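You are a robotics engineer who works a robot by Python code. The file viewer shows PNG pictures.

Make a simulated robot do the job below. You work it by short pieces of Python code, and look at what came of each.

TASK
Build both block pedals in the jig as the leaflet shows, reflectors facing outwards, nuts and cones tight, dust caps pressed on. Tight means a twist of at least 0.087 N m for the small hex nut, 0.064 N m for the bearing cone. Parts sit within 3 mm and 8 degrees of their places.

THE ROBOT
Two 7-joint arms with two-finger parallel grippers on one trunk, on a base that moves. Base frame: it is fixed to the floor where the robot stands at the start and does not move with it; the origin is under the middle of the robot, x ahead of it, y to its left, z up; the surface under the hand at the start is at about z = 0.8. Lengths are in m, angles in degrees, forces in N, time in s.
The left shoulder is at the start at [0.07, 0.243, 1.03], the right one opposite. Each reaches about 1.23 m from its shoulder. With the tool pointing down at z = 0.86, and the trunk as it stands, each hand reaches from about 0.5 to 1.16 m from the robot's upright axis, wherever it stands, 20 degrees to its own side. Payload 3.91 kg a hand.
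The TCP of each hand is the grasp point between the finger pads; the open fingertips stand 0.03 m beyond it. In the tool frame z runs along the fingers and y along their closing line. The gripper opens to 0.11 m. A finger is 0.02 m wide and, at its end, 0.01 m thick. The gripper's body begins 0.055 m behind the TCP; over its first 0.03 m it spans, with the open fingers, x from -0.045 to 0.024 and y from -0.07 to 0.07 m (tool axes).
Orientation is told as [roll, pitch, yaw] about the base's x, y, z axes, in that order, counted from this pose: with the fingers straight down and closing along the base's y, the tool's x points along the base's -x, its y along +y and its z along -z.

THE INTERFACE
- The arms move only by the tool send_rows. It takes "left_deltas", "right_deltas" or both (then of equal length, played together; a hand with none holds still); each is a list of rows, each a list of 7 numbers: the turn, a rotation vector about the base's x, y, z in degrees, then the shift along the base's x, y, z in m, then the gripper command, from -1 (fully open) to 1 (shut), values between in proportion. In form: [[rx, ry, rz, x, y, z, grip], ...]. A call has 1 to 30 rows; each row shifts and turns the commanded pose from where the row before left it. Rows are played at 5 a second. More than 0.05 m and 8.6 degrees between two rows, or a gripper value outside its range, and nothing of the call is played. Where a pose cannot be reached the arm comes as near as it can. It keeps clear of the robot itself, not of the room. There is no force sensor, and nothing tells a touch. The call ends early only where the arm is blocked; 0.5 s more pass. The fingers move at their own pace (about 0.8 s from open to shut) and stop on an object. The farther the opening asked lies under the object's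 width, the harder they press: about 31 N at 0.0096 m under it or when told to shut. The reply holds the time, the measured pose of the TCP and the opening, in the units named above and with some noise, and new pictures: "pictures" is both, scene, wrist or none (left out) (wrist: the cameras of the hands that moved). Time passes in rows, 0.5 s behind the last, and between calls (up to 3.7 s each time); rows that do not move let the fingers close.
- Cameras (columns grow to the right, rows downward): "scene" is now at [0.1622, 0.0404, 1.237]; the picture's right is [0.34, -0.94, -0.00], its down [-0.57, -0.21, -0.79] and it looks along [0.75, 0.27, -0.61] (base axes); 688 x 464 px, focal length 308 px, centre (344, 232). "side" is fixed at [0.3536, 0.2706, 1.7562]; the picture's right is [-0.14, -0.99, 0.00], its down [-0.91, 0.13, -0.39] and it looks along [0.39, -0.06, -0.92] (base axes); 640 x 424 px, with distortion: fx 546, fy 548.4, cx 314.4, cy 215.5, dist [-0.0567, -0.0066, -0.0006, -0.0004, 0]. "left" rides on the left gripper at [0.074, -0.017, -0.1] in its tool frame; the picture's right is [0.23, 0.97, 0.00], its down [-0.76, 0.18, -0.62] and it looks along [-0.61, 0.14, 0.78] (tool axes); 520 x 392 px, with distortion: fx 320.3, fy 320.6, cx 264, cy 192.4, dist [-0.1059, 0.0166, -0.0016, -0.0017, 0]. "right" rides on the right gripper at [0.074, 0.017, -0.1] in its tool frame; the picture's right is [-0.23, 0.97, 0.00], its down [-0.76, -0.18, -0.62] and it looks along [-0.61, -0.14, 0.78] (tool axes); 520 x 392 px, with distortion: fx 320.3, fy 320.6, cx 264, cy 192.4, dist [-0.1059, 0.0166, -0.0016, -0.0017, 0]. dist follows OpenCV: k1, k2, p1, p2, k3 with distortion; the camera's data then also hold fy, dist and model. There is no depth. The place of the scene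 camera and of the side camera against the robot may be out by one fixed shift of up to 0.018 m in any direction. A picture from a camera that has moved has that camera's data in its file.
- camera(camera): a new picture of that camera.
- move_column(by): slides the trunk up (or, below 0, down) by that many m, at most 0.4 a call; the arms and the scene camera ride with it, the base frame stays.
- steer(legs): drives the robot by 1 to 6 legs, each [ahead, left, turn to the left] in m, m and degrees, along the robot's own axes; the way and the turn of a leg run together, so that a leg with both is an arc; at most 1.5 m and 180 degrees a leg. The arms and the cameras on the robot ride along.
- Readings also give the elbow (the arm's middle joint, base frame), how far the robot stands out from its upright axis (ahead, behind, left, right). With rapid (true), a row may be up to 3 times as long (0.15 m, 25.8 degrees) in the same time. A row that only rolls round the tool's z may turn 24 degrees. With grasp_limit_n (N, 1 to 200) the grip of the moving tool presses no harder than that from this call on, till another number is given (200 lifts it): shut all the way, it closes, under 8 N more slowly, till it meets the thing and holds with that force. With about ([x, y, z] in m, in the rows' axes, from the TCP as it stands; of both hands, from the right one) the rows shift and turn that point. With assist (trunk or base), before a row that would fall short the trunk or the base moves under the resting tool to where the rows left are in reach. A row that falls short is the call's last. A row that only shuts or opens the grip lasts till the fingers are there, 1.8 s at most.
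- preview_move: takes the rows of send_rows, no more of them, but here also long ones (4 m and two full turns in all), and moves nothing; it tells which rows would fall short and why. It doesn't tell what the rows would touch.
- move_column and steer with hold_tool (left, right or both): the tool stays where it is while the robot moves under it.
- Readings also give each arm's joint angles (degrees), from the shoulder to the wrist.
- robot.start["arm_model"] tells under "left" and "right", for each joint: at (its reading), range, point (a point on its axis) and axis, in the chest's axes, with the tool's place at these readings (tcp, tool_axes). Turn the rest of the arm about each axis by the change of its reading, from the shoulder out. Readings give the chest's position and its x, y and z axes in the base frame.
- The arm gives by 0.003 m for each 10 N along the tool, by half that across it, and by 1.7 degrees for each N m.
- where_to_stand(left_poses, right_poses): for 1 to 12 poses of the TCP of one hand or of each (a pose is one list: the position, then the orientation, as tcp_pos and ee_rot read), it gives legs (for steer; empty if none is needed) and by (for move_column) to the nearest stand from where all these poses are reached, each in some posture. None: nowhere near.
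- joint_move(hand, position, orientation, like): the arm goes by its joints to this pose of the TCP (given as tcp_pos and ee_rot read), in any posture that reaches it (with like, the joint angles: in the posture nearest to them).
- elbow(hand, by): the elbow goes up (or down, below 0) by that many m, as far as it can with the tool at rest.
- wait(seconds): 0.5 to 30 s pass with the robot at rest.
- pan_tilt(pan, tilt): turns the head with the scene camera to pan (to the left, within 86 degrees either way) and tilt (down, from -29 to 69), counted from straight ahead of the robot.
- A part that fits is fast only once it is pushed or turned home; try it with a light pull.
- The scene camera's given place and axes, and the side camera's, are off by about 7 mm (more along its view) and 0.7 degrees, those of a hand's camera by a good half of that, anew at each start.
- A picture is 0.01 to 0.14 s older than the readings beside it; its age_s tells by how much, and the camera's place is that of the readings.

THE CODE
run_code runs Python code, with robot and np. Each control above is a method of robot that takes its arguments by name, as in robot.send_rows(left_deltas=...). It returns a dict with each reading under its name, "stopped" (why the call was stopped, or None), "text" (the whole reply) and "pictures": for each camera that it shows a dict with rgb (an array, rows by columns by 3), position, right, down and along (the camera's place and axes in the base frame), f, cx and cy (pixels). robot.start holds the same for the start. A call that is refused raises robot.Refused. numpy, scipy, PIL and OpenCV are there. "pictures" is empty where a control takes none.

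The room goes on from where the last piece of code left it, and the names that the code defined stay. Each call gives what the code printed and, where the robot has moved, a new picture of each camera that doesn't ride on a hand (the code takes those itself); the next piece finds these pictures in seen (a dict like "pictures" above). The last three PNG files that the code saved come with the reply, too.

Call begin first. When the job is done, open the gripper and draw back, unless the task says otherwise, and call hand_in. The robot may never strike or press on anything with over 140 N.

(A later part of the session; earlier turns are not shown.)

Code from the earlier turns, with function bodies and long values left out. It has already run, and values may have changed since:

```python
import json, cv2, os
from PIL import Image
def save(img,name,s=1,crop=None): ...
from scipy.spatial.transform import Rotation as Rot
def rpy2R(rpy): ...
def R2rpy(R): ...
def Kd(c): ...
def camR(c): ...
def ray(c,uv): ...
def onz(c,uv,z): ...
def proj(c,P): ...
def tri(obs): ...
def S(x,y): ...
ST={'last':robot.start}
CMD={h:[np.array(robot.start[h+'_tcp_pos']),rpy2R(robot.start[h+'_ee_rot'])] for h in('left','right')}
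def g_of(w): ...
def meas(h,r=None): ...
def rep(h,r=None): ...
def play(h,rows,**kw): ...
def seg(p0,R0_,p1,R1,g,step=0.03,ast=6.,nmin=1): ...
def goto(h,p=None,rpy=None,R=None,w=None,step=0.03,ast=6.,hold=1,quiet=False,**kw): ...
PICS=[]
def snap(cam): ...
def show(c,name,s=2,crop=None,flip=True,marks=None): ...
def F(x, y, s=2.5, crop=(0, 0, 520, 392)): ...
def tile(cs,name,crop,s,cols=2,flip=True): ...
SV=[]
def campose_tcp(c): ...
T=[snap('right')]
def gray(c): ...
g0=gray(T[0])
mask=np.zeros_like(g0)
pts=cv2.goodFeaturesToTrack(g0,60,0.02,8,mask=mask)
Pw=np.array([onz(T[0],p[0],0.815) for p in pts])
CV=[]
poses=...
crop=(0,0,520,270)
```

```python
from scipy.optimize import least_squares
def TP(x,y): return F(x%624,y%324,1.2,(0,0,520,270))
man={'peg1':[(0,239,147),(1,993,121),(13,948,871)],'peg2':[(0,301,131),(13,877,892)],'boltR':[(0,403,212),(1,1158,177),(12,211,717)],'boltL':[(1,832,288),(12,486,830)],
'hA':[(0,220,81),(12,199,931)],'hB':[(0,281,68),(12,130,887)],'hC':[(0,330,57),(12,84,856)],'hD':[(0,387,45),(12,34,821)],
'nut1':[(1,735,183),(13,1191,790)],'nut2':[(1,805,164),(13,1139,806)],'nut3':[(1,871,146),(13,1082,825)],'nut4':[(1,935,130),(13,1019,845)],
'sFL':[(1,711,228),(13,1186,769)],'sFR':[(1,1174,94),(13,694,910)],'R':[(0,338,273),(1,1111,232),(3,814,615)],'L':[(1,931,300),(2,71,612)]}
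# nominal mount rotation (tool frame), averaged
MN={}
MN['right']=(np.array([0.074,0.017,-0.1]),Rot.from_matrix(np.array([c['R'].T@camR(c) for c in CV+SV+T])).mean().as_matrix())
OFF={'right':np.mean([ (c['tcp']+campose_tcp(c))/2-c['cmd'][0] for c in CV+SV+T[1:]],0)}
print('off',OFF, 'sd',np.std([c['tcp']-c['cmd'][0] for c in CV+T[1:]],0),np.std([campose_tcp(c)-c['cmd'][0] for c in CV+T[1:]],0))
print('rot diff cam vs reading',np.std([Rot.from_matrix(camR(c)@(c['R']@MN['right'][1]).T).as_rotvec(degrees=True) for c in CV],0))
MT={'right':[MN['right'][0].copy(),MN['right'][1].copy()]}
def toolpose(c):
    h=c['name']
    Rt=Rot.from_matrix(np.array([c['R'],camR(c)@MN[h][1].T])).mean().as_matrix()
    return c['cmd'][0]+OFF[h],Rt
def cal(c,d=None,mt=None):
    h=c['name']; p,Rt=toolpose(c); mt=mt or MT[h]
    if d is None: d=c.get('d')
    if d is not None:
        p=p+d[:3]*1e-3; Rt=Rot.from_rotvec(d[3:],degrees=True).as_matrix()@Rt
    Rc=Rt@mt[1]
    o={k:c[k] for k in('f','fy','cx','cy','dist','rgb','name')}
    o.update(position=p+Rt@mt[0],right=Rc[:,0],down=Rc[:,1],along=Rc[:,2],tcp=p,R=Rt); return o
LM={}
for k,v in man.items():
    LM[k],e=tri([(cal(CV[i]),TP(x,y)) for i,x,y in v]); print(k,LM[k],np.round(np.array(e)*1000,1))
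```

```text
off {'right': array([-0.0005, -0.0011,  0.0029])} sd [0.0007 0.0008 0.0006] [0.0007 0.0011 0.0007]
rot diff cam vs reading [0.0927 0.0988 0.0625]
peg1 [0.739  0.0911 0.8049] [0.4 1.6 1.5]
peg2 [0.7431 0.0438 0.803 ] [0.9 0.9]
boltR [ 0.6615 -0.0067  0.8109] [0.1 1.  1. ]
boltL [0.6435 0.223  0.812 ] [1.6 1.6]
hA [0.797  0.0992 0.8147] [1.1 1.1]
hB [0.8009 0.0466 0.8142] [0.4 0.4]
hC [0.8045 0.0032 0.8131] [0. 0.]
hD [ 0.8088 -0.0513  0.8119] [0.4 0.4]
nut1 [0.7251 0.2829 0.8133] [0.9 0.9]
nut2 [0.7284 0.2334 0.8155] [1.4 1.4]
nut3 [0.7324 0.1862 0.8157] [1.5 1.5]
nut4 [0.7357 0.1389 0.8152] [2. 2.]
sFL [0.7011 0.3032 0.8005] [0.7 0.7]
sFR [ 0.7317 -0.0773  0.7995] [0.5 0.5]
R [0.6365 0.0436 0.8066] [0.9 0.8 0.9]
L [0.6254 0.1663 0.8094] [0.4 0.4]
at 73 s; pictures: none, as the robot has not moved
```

```python
def ortho(cc,P,half,res=0.0002,yaw=0.,z=None):
    n=int(round(half/res)); a=np.arange(-n,n+1)*res
    U,V=np.meshgrid(a,a)  # U right (-y), V down (-x)
    cs,sn=np.cos(np.radians(yaw)),np.sin(np.radians(yaw))
    dx,dy=-V,-U
    W=np.stack([P[0]+cs*dx-sn*dy,P[1]+sn*dx+cs*dy,np.full_like(U,P[2])],-1).reshape(-1,3)
    uv=fproj(cc,W).reshape(U.shape+(2,)).astype(np.float32)
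    return cv2.remap(cc['rgb'],uv[...,0],uv[...,1],cv2.INTER_CUBIC),uv
def fproj(c,P):
    Q=(np.atleast_2d(P)-c['position'])@camR(c); x=Q[:,0]/Q[:,2]; y=Q[:,1]/Q[:,2]
    k1,k2,p1,p2,k3=c.get('dist',np.zeros(5)); r2=x*x+y*y; s=1+k1*r2+k2*r2*r2
    xd=x*s+2*p1*x*y+p2*(r2+2*x*x); yd=y*s+p1*(r2+2*y*y)+2*p2*x*y
    return np.stack([c['f']*xd+c['cx'],c.get('fy',c['f'])*yd+c['cy']],1)
# free-view mask for the open right gripper
def openmask(cs):
    st=np.stack([c['rgb'].astype(float) for c in cs]); blue=np.mean((st[...,2]-st[...,0])>12,0)>0.6
    m=cv2.dilate(cv2.morphologyEx(blue.astype(np.uint8),cv2.MORPH_OPEN,np.ones((3,3))),np.ones((7,7)))>0
    return m
FM={}
m=openmask(CV); poly=np.array([F(0,500),F(100,485),F(1130,335),F(1240,330),F(1300,200),F(1300,0),F(0,0)],np.int32)
m=m.astype(np.uint8); cv2.fillPoly(m,[poly],1); FM['right']=m>0
RAD={'peg':0.005,'bol':0.008,'h':0.0055,'nut':0.0052,'sF':0.005,'R':0.008,'L':0.008}
def rad(k): return [v for kk,v in RAD.items() if k.startswith(kk)][0]
def visible(c,uv):
    if uv.min()<1 or uv[...,0].max()>518 or uv[...,1].max()>390: return False
    return not FM[c['name']][uv[...,1].astype(int),uv[...,0].astype(int)].any()
REF={}
def match(c,k,search=0.003,res=0.0002,thr=0.8):
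    cc=cal(c); P=LM[k]; r=rad(k)
    if (P-cc['position'])@cc['along']<0.05: return None
    v=(cc['position']-P); 
    if v[2]/np.linalg.norm(v)<0.6: return None
    _,uv=ortho(cc,P,r,res*3)
    if not visible(c,uv): return None
    im,_=ortho(cc,P,r+search,res); t=REF[k]
    M=cv2.matchTemplate(im.astype(np.float32),t.astype(np.float32),cv2.TM_CCOEFF_NORMED)
    j,i=np.unravel_index(M.argmax(),M.shape)
    if M[j,i]<thr or min(i,j)==0 or max(i,j)==M.shape[0]-1: return None
    di=0.5*(M[j,i-1]-M[j,i+1])/(M[j,i-1]-2*M[j,i]+M[j,i+1]); dj=0.5*(M[j-1,i]-M[j+1,i])/(M[j-1,i]-2*M[j,i]+M[j+1,i])
    n=(M.shape[0]-1)/2
    return fproj(cc,P+np.array([-(j+dj-n)*res,-(i+di-n)*res,0]))[0]
def setref(views):
    for k,P in LM.items():
        best=None
        for c in views:
            cc=cal(c); v=cc['position']-P; s=v[2]/np.linalg.norm(v)
            if (P-cc['position'])@cc['along']<0.05: continue
            im,uv=ortho(cc,P,rad(k))
            if visible(c,uv) and (best is None or s>best[0]): best=(s,im)
        REF[k]=best[1]
def BA(views,obs,h,fixLM=False,sp=0.5,sr=0.1,spx=0.3):
    ks=sorted({k for _,k,_ in obs}); nv=len(views)
    x0=np.concatenate([(MT[h][0]-MN[h][0])*1000,Rot.from_matrix(MT[h][1]@MN[h][1].T).as_rotvec(degrees=True),np.zeros(nv*6)]+([] if fixLM else [LM[k]*1000 for k in ks]))
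    by=[[(ks.index(k),uv) for i,k,uv in obs if i==n] for n in range(nv)]
    def un(x):
        mt=[MN[h][0]+x[:3]*1e-3,Rot.from_rotvec(x[3:6],degrees=True).as_matrix()@MN[h][1]]
        D=x[6:6+nv*6].reshape(nv,6); P=np.array([LM[k] for k in ks]) if fixLM else x[6+nv*6:].reshape(-1,3)*1e-3
        return mt,D,P
    def res(x):
        mt,D,P=un(x); out=[]
        for n,c in enumerate(views):
            if by[n]:
                out.append(((fproj(cal(c,D[n],mt),P[[a for a,_ in by[n]]])-np.array([b for _,b in by[n]]))/spx).ravel())
        out+=[(D[:,:3]/sp).ravel(),(D[:,3:]/sr).ravel(),x[:3]/4,x[3:6]/0.5]
        return np.concatenate(out)
    s=least_squares(res,x0,loss='soft_l1',f_scale=2.); mt,D,P=un(s.x); MT[h]=mt
    for c,d in zip(views,D): c['d']=d
    for k,p in zip(ks,P): LM[k]=p
    r=res(s.x)[:2*len(obs)]*spx; cov=np.linalg.inv(s.jac.T@s.jac)
    print('n',len(obs),'rms',r.std().round(3),'mount',s.x[:6].round(2),'+-',np.sqrt(np.diag(cov))[:6].round(2)); return D
views=CV+SV+[T[0],T[6]]
for it in range(3):
    setref(views)
    obs=[(i,k,uv) for i,c in enumerate(views) for k in LM for uv in [match(c,k,0.005 if it==0 else 0.002)] if uv is not None]
    D=BA(views,obs,'right')
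print(D.round(2)); 
for k in LM: print(k,LM[k],sum(1 for o in obs if o[1]==k))
Image.fromarray(np.hstack([cv2.resize(REF[k],(80,80)) for k in LM])).save('a.png')
```

```text
n 157 rms 0.09 mount [ 0.51  2.78 -6.08  0.4  -0.27 -0.19] +- [0.4  0.31 1.17 0.06 0.08 0.1 ]
n 160 rms 0.09 mount [ 0.46  2.76 -6.19  0.39 -0.26 -0.17] +- [0.4  0.31 1.17 0.05 0.08 0.09]
n 160 rms 0.09 mount [ 0.46  2.76 -6.18  0.39 -0.26 -0.17] +- [0.4  0.31 1.17 0.05 0.08 0.09]
[[ 0.11 -1.26  0.4  -0.06 -0.04 -0.04]
 [-0.28  0.07 -0.05 -0.04  0.03 -0.05]
 [ 0.01 -0.3   0.28  0.   -0.04 -0.01]
 [-0.36  0.6   0.12  0.07  0.03 -0.02]
 [ 0.17  0.55  0.65  0.03 -0.04  0.02]
 [-0.6   0.54 -0.25  0.01  0.04  0.03]
 [ 0.03  0.48 -0.18  0.04 -0.01  0.03]
 [-0.12  0.11  0.44  0.08  0.02 -0.01]
 [ 0.43  0.21 -0.09  0.02 -0.04  0.05]
 [ 0.21  0.27 -0.42  0.05 -0.01  0.04]
 [ 0.32  0.13 -0.25  0.03 -0.01  0.04]
 [ 0.23 -0.69 -0.32 -0.01  0.    0.01]
 [ 0.41  0.02 -0.12 -0.02 -0.04  0.  ]
 [-0.18  0.02 -0.01 -0.01  0.01 -0.01]
 [ 0.16  0.45 -0.1   0.01  0.01 -0.04]
 [-0.37 -0.52  0.19 -0.05  0.05 -0.01]
 [-0.3  -0.72  0.42 -0.13  0.03  0.01]
 [ 0.01  0.18 -0.23  0.01 -0.    0.  ]
 [ 0.1  -0.17 -0.06 -0.02 -0.01 -0.01]
 [ 0.12  0.06 -0.33  0.02 -0.   -0.02]
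 [-0.17 -0.59  0.03 -0.04  0.02  0.02]]
peg1 [0.7406 0.093  0.8135] 18
peg2 [0.7419 0.0461 0.8134] 15
boltR [ 0.6624 -0.0067  0.8188] 8
boltL [0.6435 0.2241 0.8191] 4
hA [0.7974 0.1007 0.8208] 18
hB [0.8014 0.048  0.8207] 17
hC [0.805  0.0048 0.8207] 13
hD [ 0.809  -0.0501  0.8208] 8
nut1 [0.7257 0.2802 0.8238] 6
nut2 [0.73   0.2331 0.8236] 12
nut3 [0.7337 0.1846 0.8236] 12
nut4 [0.7375 0.1405 0.8235] 15
sFL [0.6997 0.3028 0.8096] 3
sFR [ 0.7313 -0.0753  0.8081] 4
R [0.6373 0.0433 0.8151] 5
L [0.6261 0.1676 0.815 ] 2
at 73 s; pictures: a.png
```

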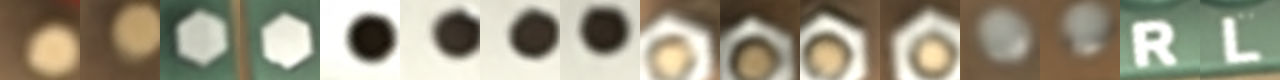

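```python
goto('right',(0.74,0.10,0.97),(0,0,-90),ast=8,quiet=True)
goto('right',(0.78,0.10,0.98),(0,-20,0),ast=8)
FV=[]
for w in [0.11,0.08,0.05,0.03,0.015,0.0]:
    goto('right',w=w,hold=6); FV.append(snap('right'))
goto('right',w=0.11,hold=4)
tile(FV[:4],'a.png',(120,60,420,260),3); tile(FV[4:],'b.png',(200,80,350,260),6)
```

```text
t=79 right pos=[0.7786 0.0994 0.9822] rot=[0.1, -19.9, 0.1] open=0.1099 err(mm)=[-1.4 -0.6  2.2] rerr=[0.1 0.1 0.1] j=[107.3, 19.4, -96.2, 99.3, -94.0, 83.1, -99.8] stop=None
t=80 right pos=[0.7785 0.0992 0.9823] rot=[0.2, -19.9, 0.0] open=0.1099 err(mm)=[-1.5 -0.8  2.3] rerr=[0.2 0.1 0.1] j=[107.3, 19.4, -96.2, 99.3, -94.0, 83.1, -99.7] stop=None
t=82 right pos=[0.7797 0.0991 0.982 ] rot=[0.0, -19.8, 0.4] open=0.0799 err(mm)=[-0.3 -0.9  2. ] rerr=[-0.   0.2  0.4] j=[107.2, 19.5, -96.1, 99.3, -94.0, 83.0, -100.2] stop=None
t=84 right pos=[0.7794 0.1004 0.9827] rot=[0.1, -20.2, 0.5] open=0.05 err(mm)=[-0.6  0.4  2.7] rerr=[ 0.1 -0.2  0.5] j=[107.2, 19.5, -96.2, 99.4, -94.4, 82.8, -100.0] stop=None
t=86 right pos=[0.7791 0.1003 0.9825] rot=[0.0, -20.2, 0.5] open=0.03 err(mm)=[-0.9  0.3  2.5] rerr=[ 0.  -0.2  0.5] j=[107.2, 19.5, -96.2, 99.4, -94.4, 82.9, -100.0] stop=None
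t=88 right pos=[0.7794 0.0992 0.9818] rot=[0.0, -20.2, 0.5] open=0.015 err(mm)=[-0.6 -0.8  1.8] rerr=[ 0.  -0.2  0.5] j=[107.3, 19.5, -96.2, 99.5, -94.3, 82.9, -100.0] stop=None
t=90 right pos=[0.7796 0.099  0.9828] rot=[-0.1, -20.0, 0.5] open=0.0 err(mm)=[-0.4 -1.   2.8] rerr=[-0.1 -0.   0.5] j=[107.3, 19.4, -96.2, 99.3, -94.2, 83.0, -100.1] stop=None
t=92 right pos=[0.7791 0.0993 0.9829] rot=[-0.2, -20.3, 0.5] open=0.1099 err(mm)=[-0.9 -0.7  2.9] rerr=[-0.2 -0.3  0.4] j=[107.3, 19.4, -96.2, 99.5, -94.5, 83.0, -99.9] stop=None
at 92 s; pictures: scene, side, a.png, b.png
```

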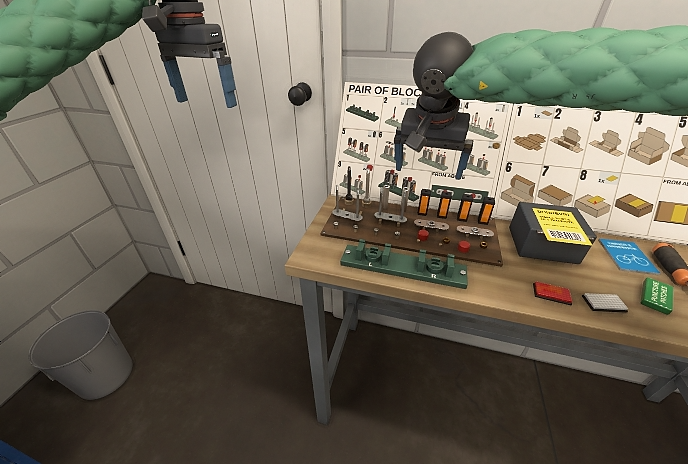

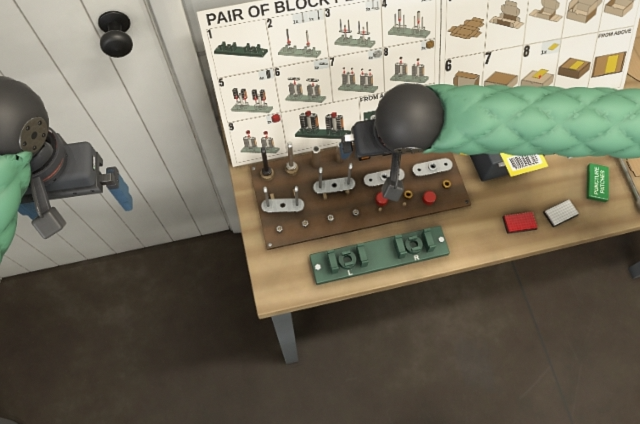

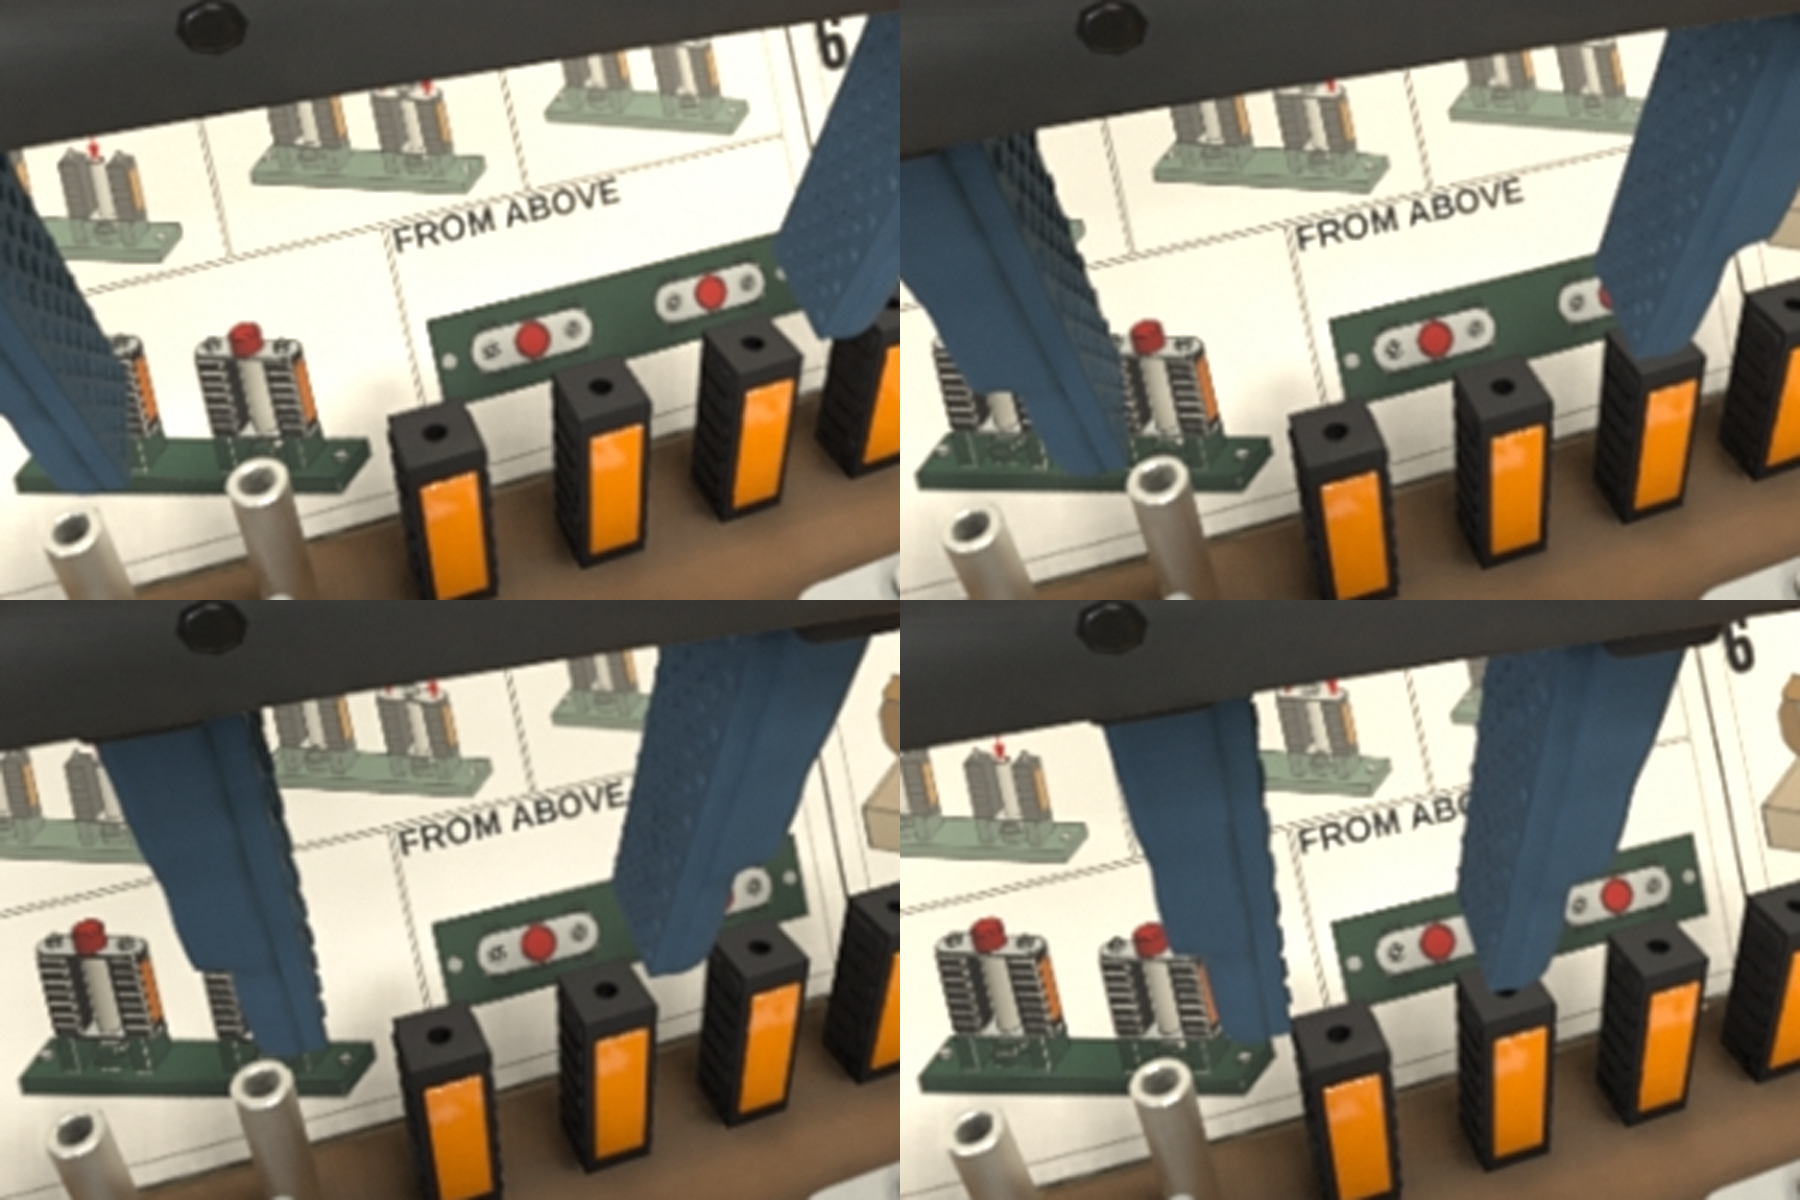

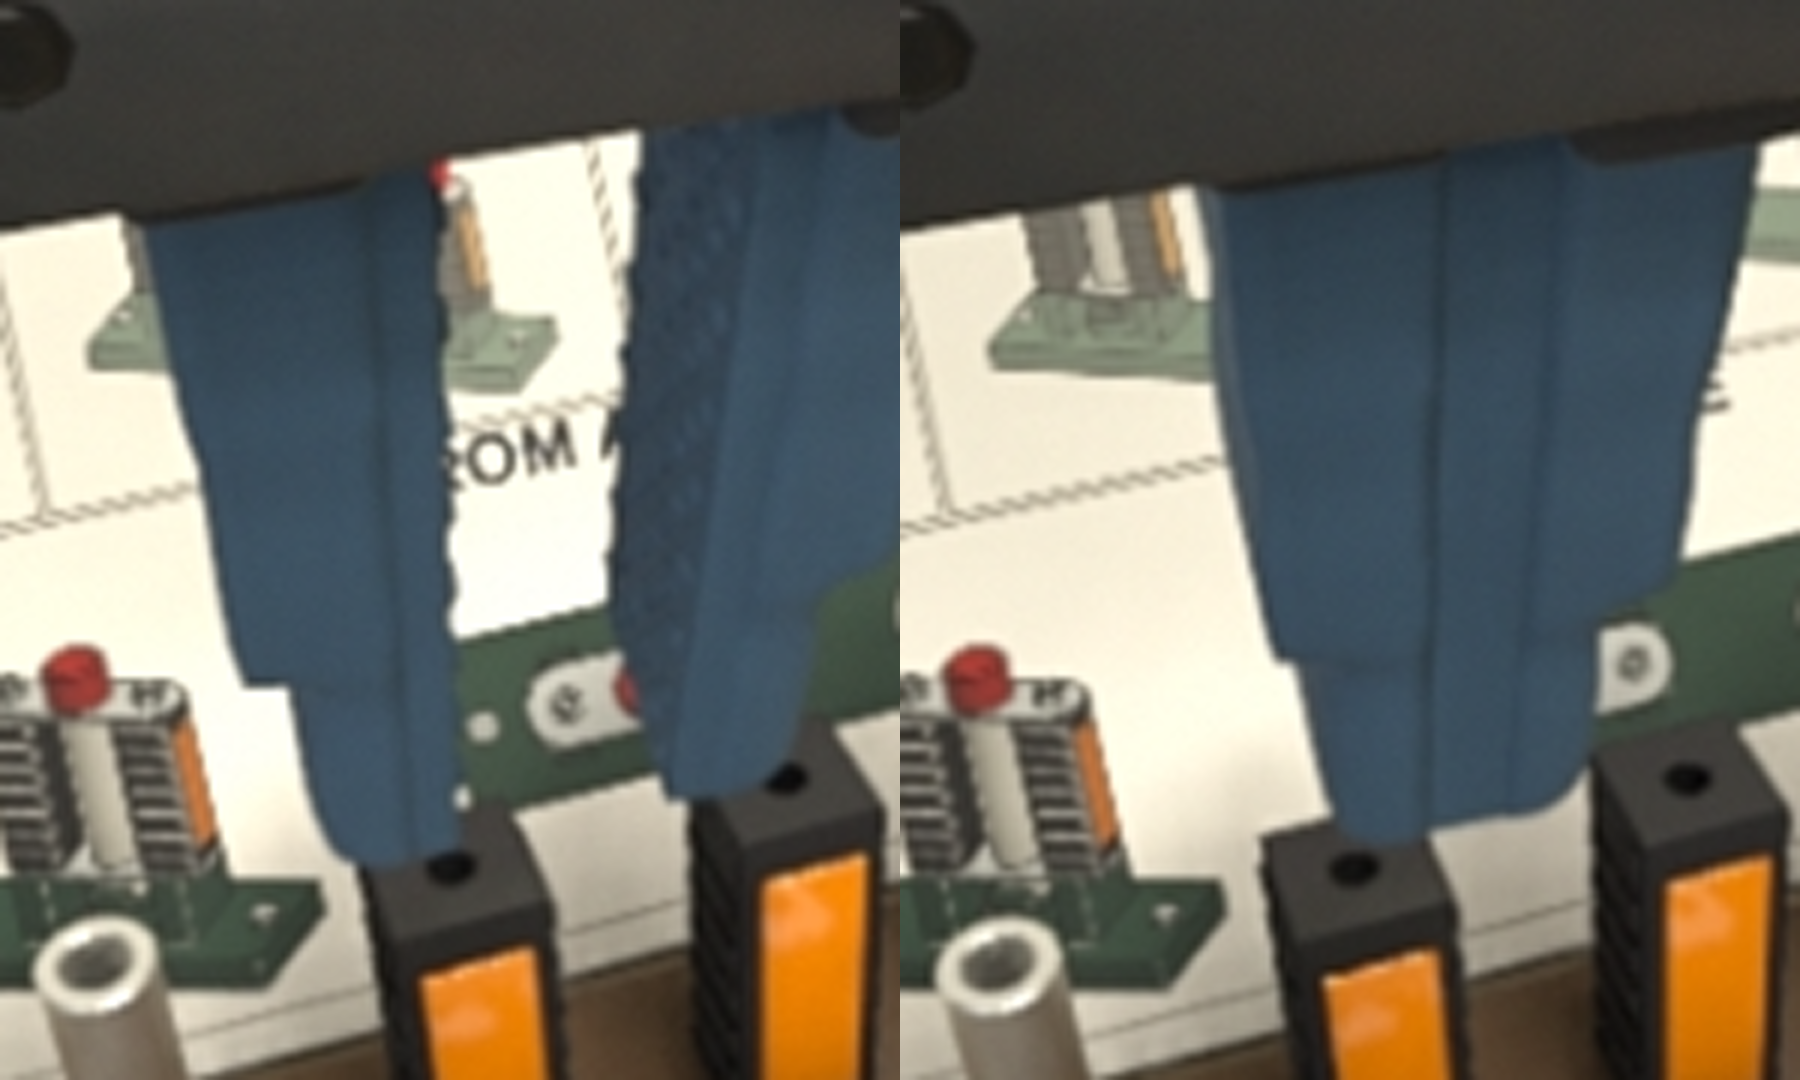

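```python
def toolcam(h,shift=(0,0,0)):
    c=dict(PICS[-1]); mt=MT[h]
    return dict(f=320.3,fy=320.6,cx=264.,cy=192.4,dist=np.array([-0.1059,0.0166,-0.0016,-0.0017,0]),position=mt[0]+np.array(shift),right=mt[1][:,0],down=mt[1][:,1],along=mt[1][:,2])
A_=lambda x,y:F(x,y,3,(120,60,420,260)); B_=lambda x,y:F(x,y,6,(200,80,350,260))
near=[(-0.055,A_(822,340)),(0.055,A_(130,487)),(-0.04,A_(740,360)),(0.04,A_(228,471)),(-0.025,A_(648,375)),(0.025,A_(326,452)),(-0.015,A_(585,392)),(0.015,A_(394,435)),(-0.0075,B_(668,798)),(0.0075,B_(460,846))]
far=[(-0.055,A_(775,252)),(0.055,F(355,642)),(-0.04,A_(696,277)),(-0.025,A_(614,293)),(-0.015,A_(558,303)),(-0.0075,B_(610,620))]
for L_ in(near,far):
    P,e=tri([(toolcam('right',(0,-y,0)),uv) for y,uv in L_]); print(P,np.round(np.array(e)*1000,1))
for pose in ([0.55,0.17,0.90,0,-45,0],[0.56,0.20,0.88,0,-50,-15],[0.60,0.30,0.88,0,-45,-60]):
    R=rpy2R(pose[3:]); rv=Rot.from_matrix(R@CMD['left'][1].T).as_rotvec(degrees=True)
    print(robot.preview_move(left_deltas=[list(rv)+list(np.array(pose[:3])-CMD['left'][0])+[-1]])['text'])
```

```text
[0.0112 0.0003 0.0264] [0.3 0.7 0.3 0.7 0.7 0.9 0.4 0.3 0.8 0.6]
[-0.0069 -0.0001  0.0278] [0.9 1.2 0.7 0.6 0.5 0.4]
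left hand would fall short: row 1 (row 1: joint 4 at its end (1 is at the shoulder); short by 0.08 m and 8.0 degrees; the last pose is in reach with the trunk moved by -0.2 m; with assist the robot looks for a place from which the rows are in reach)
left hand would fall short: row 1 (row 1: joint 4 at its end (1 is at the shoulder); short by 0.077 m and 10.0 degrees; the last pose is in reach with the trunk moved by 0.2 m; with assist the robot looks for a place from which the rows are in reach)
every row is in reach
at 92 s; pictures: scene, side
```

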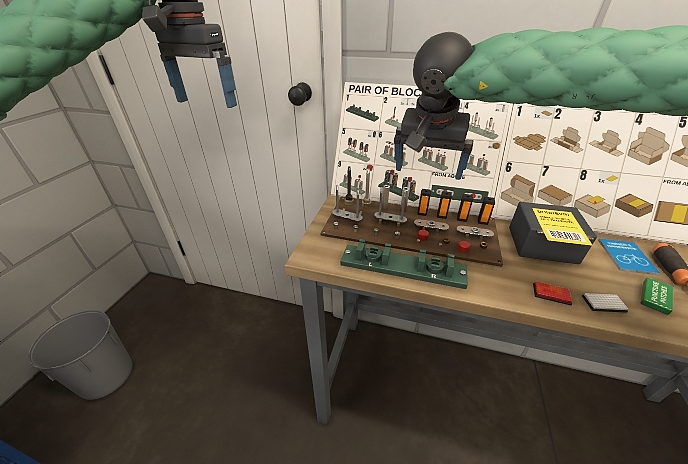

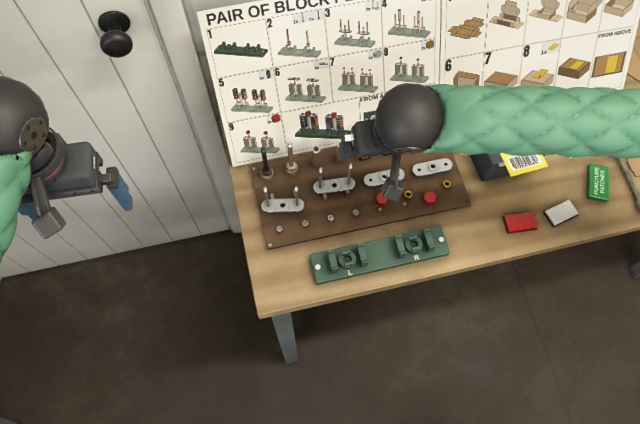

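```python
goto('right',(0.70,-0.18,1.02),(0,0,0))
goto('left',(0.68,0.25,1.0),(0,0,0))
LVw=[]
poses=[((0.67,0.14,0.95),(0,0,0)),((0.70,0.08,0.95),(0,0,45)),((0.72,0.08,0.95),(0,0,90)),((0.70,0.14,0.95),(0,-15,0)),((0.69,0.16,0.95),(0,0,-45)),((0.72,0.20,0.95),(0,0,-90)),((0.66,0.20,0.93),(0,-25,-50)),((0.62,0.23,0.91),(0,-35,-50))]
for p,o in poses:
    goto('left',p,o,hold=4); LVw.append(snap('left'))
goto('left',(0.58,0.26,0.885),(0,-45,-55),hold=4); LVw.append(snap('left'))
tile(LVw[:8],'a.png',(0,0,520,270),0.9); show(LVw[-1],'b.png',2.5,(0,0,520,270))
```

```text
t=95 right pos=[ 0.7    -0.1799  1.0233] rot=[0.2, 0.1, 0.2] open=0.1099 err(mm)=[0.  0.1 3.3] rerr=[0.2 0.1 0.2] j=[108.9, 47.4, -92.6, 111.2, -74.2, 95.4, -115.9] stop=None
t=98 left pos=[0.6796 0.2483 1.0018] rot=[0.0, 0.2, 0.1] open=0.11 err(mm)=[-0.4 -1.7  1.8] rerr=[-0.   0.2  0.1] j=[94.5, 54.1, -76.5, 115.2, 99.5, -104.1, 62.5] stop=None
t=101 left pos=[0.6697 0.1389 0.9522] rot=[0.0, 0.2, 0.1] open=0.11 err(mm)=[-0.3 -1.1  2.2] rerr=[-0.   0.2  0.1] j=[91.4, 44.8, -78.7, 117.0, 96.1, -100.3, 72.8] stop=None
t=103 left pos=[0.6987 0.0791 0.9517] rot=[0.3, -0.1, 44.7] open=0.11 err(mm)=[-1.3 -0.9  1.7] rerr=[ 0.3  0.1 -0.3] j=[93.0, 37.4, -80.6, 111.2, 95.8, -99.7, 119.1] stop=None
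t=106 left pos=[0.7184 0.0778 0.9518] rot=[0.1, 0.1, 89.9] open=0.11 err(mm)=[-1.6 -2.2  1.8] rerr=[-0.1  0.1 -0.1] j=[93.4, 36.9, -81.6, 108.6, 95.5, -98.9, 162.2] stop=None
t=110 left pos=[0.6991 0.1393 0.9515] rot=[-0.1, -15.4, 0.0] open=0.11 err(mm)=[-0.9 -0.7  1.5] rerr=[-0.1 -0.4 -0. ] j=[93.8, 46.0, -82.5, 119.8, 82.3, -93.1, 73.0] stop=None
t=112 left pos=[0.6889 0.1582 0.9517] rot=[0.2, -0.3, -45.3] open=0.11 err(mm)=[-1.1 -1.8  1.7] rerr=[-0.1 -0.4 -0.3] j=[93.5, 46.2, -81.6, 115.0, 96.2, -98.4, 24.1] stop=None
t=115 left pos=[0.7198 0.1974 0.9528] rot=[-0.2, -0.2, -90.0] open=0.11 err(mm)=[-0.2 -2.6  2.8] rerr=[-0.2  0.2 -0. ] j=[92.8, 48.1, -79.8, 110.8, 96.0, -100.4, -26.6] stop=None
t=118 left pos=[0.6595 0.1988 0.9316] rot=[-0.1, -25.2, -50.1] open=0.11 err(mm)=[-0.5 -1.2  1.6] rerr=[-0.2 -0.1 -0.1] j=[85.3, 60.4, -74.4, 126.6, 87.7, -76.2, 16.4] stop=None
t=120 left pos=[0.6205 0.2298 0.9117] rot=[-0.1, -35.4, -50.1] open=0.11 err(mm)=[ 0.5 -0.2  1.7] rerr=[-0.4 -0.2 -0.2] j=[79.7, 70.0, -73.2, 133.9, 83.3, -63.1, 14.9] stop=None
t=121 left pos=[0.5802 0.2594 0.8876] rot=[-0.1, -45.2, -54.7] open=0.11 err(mm)=[ 0.2 -0.6  2.6] rerr=[-0.2 -0.1  0.2] j=[73.2, 80.1, -73.0, 138.1, 85.4, -47.1, 3.8] stop=None
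at 121 s; pictures: scene, side, a.png, b.png
```

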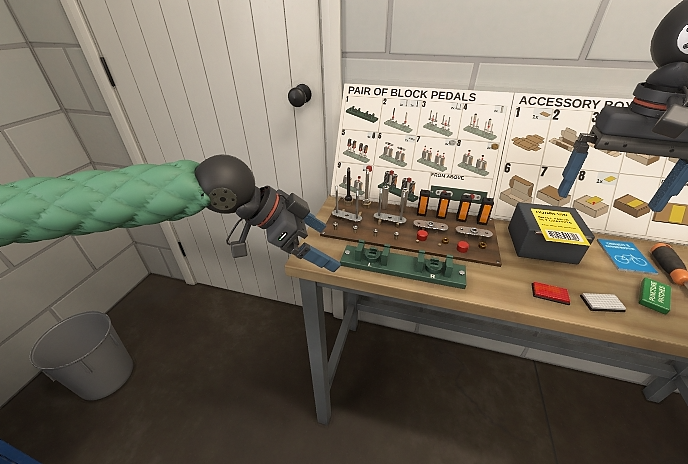

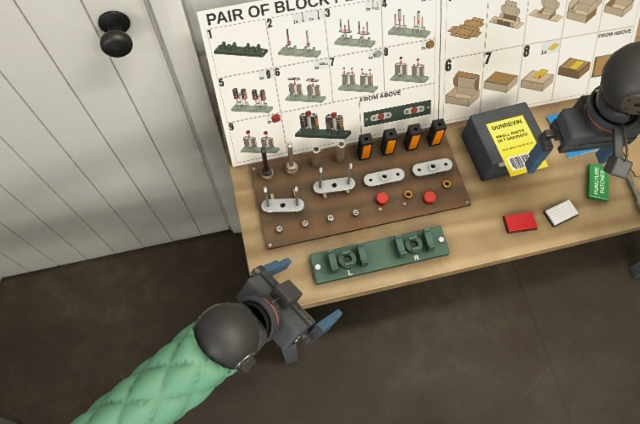

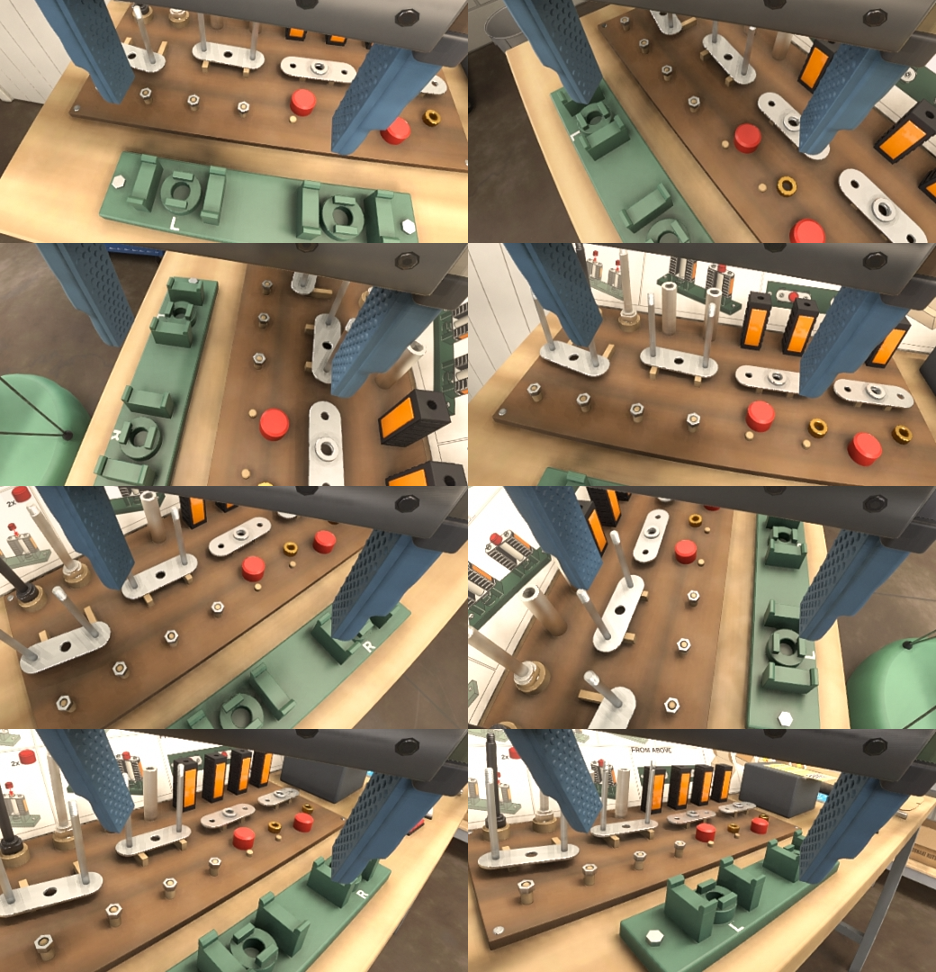

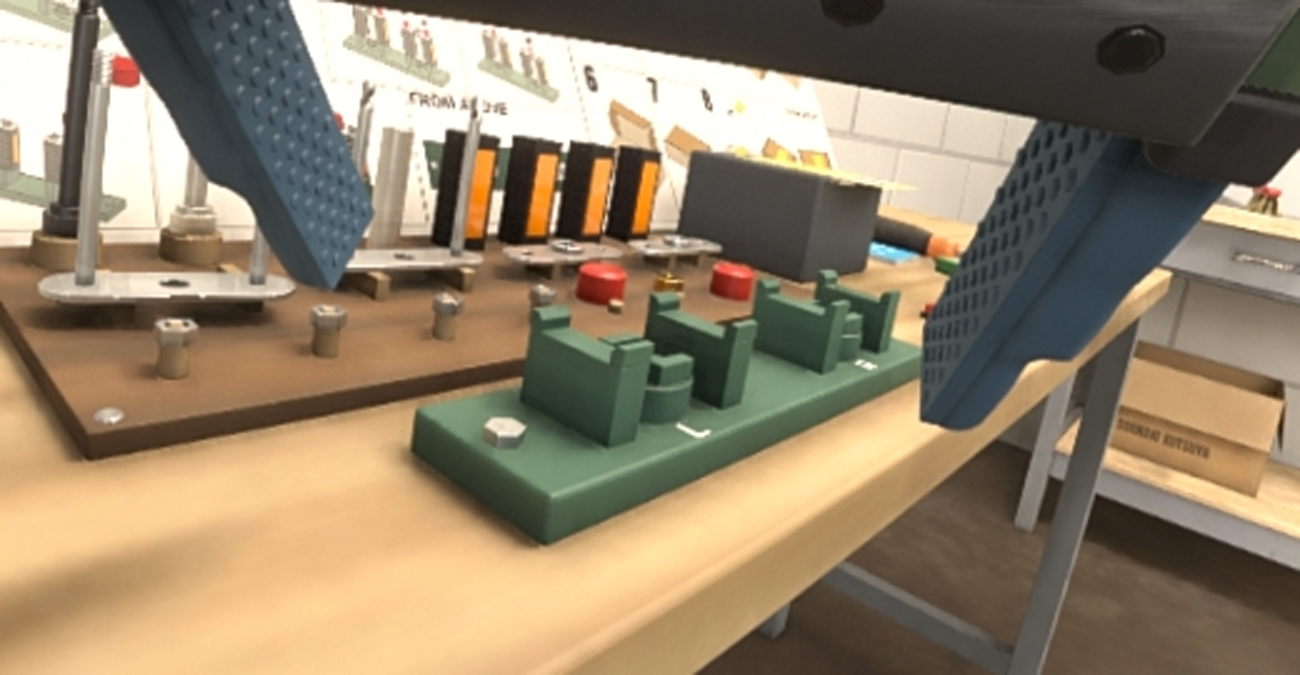

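```python
MN['left']=(np.array([0.074,-0.017,-0.1]),Rot.from_matrix(np.array([c['R'].T@camR(c) for c in LVw])).mean().as_matrix())
OFF['left']=np.mean([ (c['tcp']+campose_tcp(c))/2-c['cmd'][0] for c in LVw],0); print(OFF)
MT['left']=[MN['left'][0].copy(),MN['left'][1].copy()]
m=openmask(LVw).astype(np.uint8); m2=FM['right'][:,::-1].astype(np.uint8); m2=np.roll(m2,8,1)
FM['left']=cv2.dilate((m|m2),np.ones((5,5)))>0
setref(views)
for it in range(2):
    obsL=[(i,k,uv) for i,c in enumerate(LVw) for k in LM for uv in [match(c,k,0.008 if it==0 else 0.002,thr=0.75)] if uv is not None]
    D=BA(LVw,obsL,'left',fixLM=True)
print(D.round(2))
print([sum(1 for o in obsL if o[0]==i) for i in range(len(LVw))])
def omap(c,P,half,res=0.0001,yaw=0.,grid=None):
    im,_=ortho(cal(c),np.array(P),half,res,yaw)
    return im
JY=4.68
ims=[omap(c,(0.648,0.168,0.827),0.04,0.0002,JY) for c in (CV[1],LVw[0],CV[10])]
ims2=[omap(c,(0.658,0.045,0.827),0.04,0.0002,JY) for c in (CV[0],CV[8],CV[3])]
Image.fromarray(np.vstack([np.hstack(ims),np.hstack(ims2)])).save('a.png')
```

```text
{'right': array([-0.0005, -0.0011,  0.0029]), 'left': array([-0.0006, -0.0011,  0.0023])}
n 52 rms 0.143 mount [-0.58 -3.99 -1.08  0.13 -0.16 -0.67] +- [0.42 0.41 0.31 0.08 0.1  0.05]
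n 52 rms 0.141 mount [-0.6  -3.96 -1.08  0.13 -0.15 -0.67] +- [0.42 0.42 0.32 0.09 0.1  0.05]
[[ 0.34  0.16  0.28 -0.   -0.02 -0.03]
 [-0.24 -0.52  0.16 -0.05 -0.01  0.02]
 [-0.08 -0.71  0.33 -0.03  0.01  0.02]
 [-0.39 -0.2  -0.09  0.02  0.04 -0.02]
 [-0.49 -0.35  0.01 -0.05  0.04  0.08]
 [ 0.76 -0.27  0.22 -0.03 -0.06  0.05]
 [ 0.23 -0.35  0.06 -0.01 -0.02 -0.01]
 [ 0.83 -0.96 -0.39  0.01 -0.07 -0.06]
 [ 0.    0.    0.    0.    0.    0.  ]]
[10, 8, 5, 10, 7, 6, 3, 3, 0]
at 121 s; pictures: a.png
```

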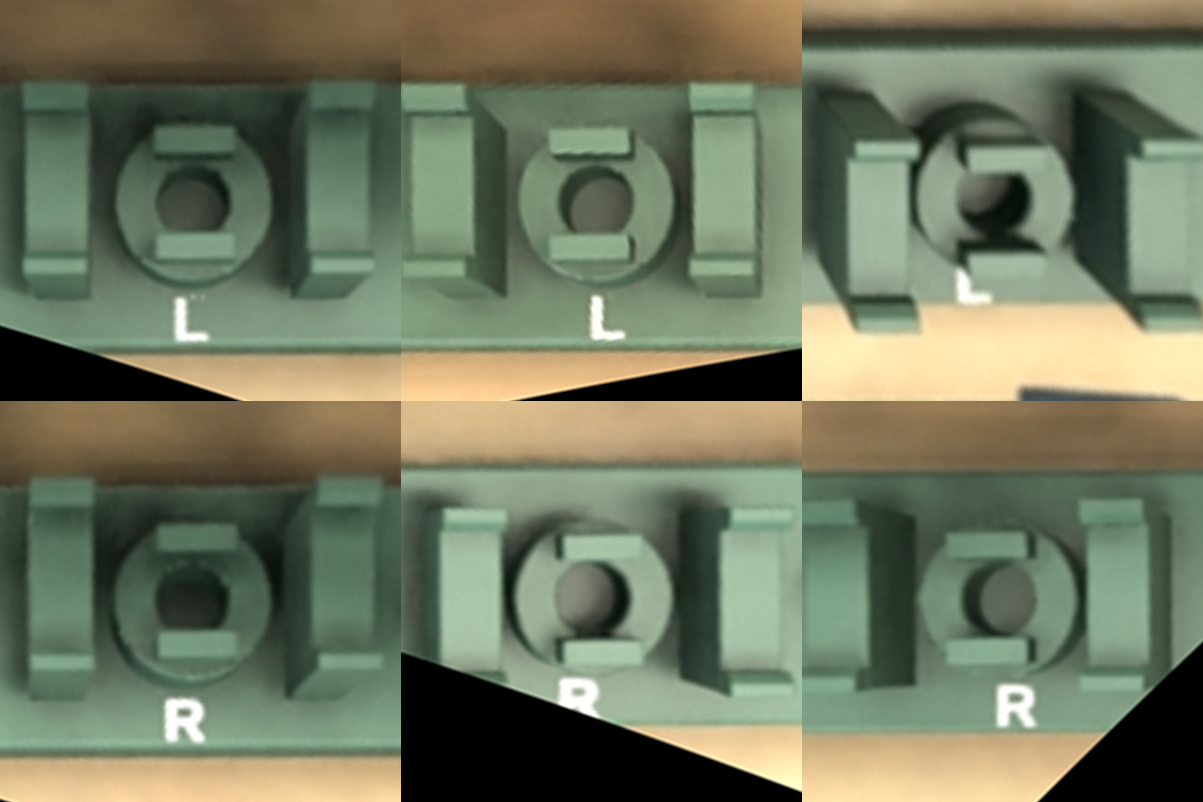

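```python
def annotate(im,u0,v0,res,stepmm,lab_u,lab_v,grid=False):
    # u0,v0: coordinates (mm) of pixel 0; lab_*: sign of axis
    H,W=im.shape[:2]; im=np.ascontiguousarray(im); k=res*1000
    for ax,(o,sg,N) in enumerate(((u0,lab_u,W),(v0,lab_v,H))):
        a,b=sorted((o,o+sg*k*(N-1)))
        for t in np.arange(np.ceil(a),np.floor(b)+1):
            p=int(round((t-o)/(sg*k))); big=abs(t%stepmm)<1e-6
            if not big and k>0.2: continue
            L=10 if big else 4
            if ax==0:
                cv2.line(im,(p,0),(p,L),(0,255,255),1); cv2.line(im,(p,H-1),(p,H-1-L),(0,255,255),1)
                if big: cv2.putText(im,'%d'%t,(p-10,24),0,0.42,(0,255,255),1,cv2.LINE_AA)
            else:
                cv2.line(im,(0,p),(L,p),(0,255,255),1); cv2.line(im,(W-1,p),(W-1-L,p),(0,255,255),1)
                if big: cv2.putText(im,'%d'%t,(12,p+4),0,0.42,(0,255,255),1,cv2.LINE_AA)
    return im
def gam(im,g): return im if g==1 else (255*(im/255.)**g).astype(np.uint8)
def OV(c,P,half,res=0.0001,yaw=0.,circles=(),g=1,cross=True):
    cc=c if 'cmd' not in c else cal(c)
    im,_=ortho(cc,np.array(P,float),half,res,yaw); im=gam(im,g); n=im.shape[0]//2
    im=annotate(im,n*res*1000,n*res*1000,res,5 if res<0.00015 else 10,-1,-1)
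    for r in circles:
        for a in np.arange(0,360,10): cv2.circle(im,(int(round(n+r/res*np.cos(np.radians(a)))),int(round(n+r/res*np.sin(np.radians(a))))),1,(255,0,255),-1)
    if cross: cv2.drawMarker(im,(n,n),(255,0,255),cv2.MARKER_CROSS,9,1)
    return im
def vplane(cc,P,hw,z0,z1,res):
    d=np.array(P[:2])-cc['position'][:2]; d/=np.linalg.norm(d); l=np.array([-d[1],d[0]])
    n=int(round(hw/res)); a=-np.arange(-n,n+1)*res; zz=np.arange(z1,z0-1e-9,-res)
    A,Z=np.meshgrid(a,zz); W=np.stack([P[0]+A*l[0],P[1]+A*l[1],Z],-1)
    uv=fproj(cc,W.reshape(-1,3)).reshape(A.shape+(2,)).astype(np.float32)
    return cv2.remap(cc['rgb'],uv[...,0],uv[...,1],cv2.INTER_CUBIC),l,n
def VV(c,P,hw,z0,z1,res=0.0001,g=1,lines=(0,),hl=()):
    cc=c if 'cmd' not in c else cal(c)
    im,l,n=vplane(cc,P,hw,z0,z1,res); im=annotate(gam(im,g),n*res*1000,z1*1000,res,5 if res<0.00015 else 10,-1,-1)
    for x in lines: im[::6,int(round(n-x/res))]=(255,0,255)
    for z in hl: im[int(round((z1-z)/res)),::6]=(255,0,255)
    cv2.putText(im,'left=(%.2f,%.2f)'%tuple(l),(45,im.shape[0]-14),0,0.42,(255,255,0),1,cv2.LINE_AA)
    return im
def out(name,ims,cols=None):
    cols=cols or len(ims); H=max(i.shape[0] for i in ims); W=max(i.shape[1] for i in ims)
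    ims=[np.pad(i,((0,H-i.shape[0]),(0,W-i.shape[1]+3),(0,0))) for i in ims]
    while len(ims)%cols: ims.append(ims[0]*0)
    Image.fromarray(np.vstack([np.hstack(ims[i:i+cols]) for i in range(0,len(ims),cols)])).save(name)
goto('left',(0.66,0.29,0.95),(0,-30,-20),quiet=True)
goto('left',(0.79,0.275,0.945),(0,-20,-10),hold=4); p1=snap('left')
goto('left',(0.78,0.34,0.95),(0,-20,-50),hold=4); p2=snap('left')
goto('left',(0.66,0.33,0.97),(0,-30,-40),quiet=True)
tile([p1,p2],'a.png',(120,0,400,240),3.2)
```

```text
t=125 left pos=[0.7892 0.2734 0.9467] rot=[0.3, -20.4, -10.2] open=0.11 err(mm)=[-0.8 -1.6  1.7] rerr=[ 0.2 -0.4 -0.1] j=[88.4, 55.2, -75.9, 110.7, 78.7, -87.6, 44.3] stop=None
t=127 left pos=[0.7784 0.3395 0.9518] rot=[-0.1, -20.3, -49.7] open=0.11 err(mm)=[-1.6 -0.5  1.8] rerr=[-0.3 -0.1  0.3] j=[85.0, 61.8, -71.5, 106.7, 93.3, -83.6, -5.1] stop=None
at 129 s; pictures: scene, side, a.png
```

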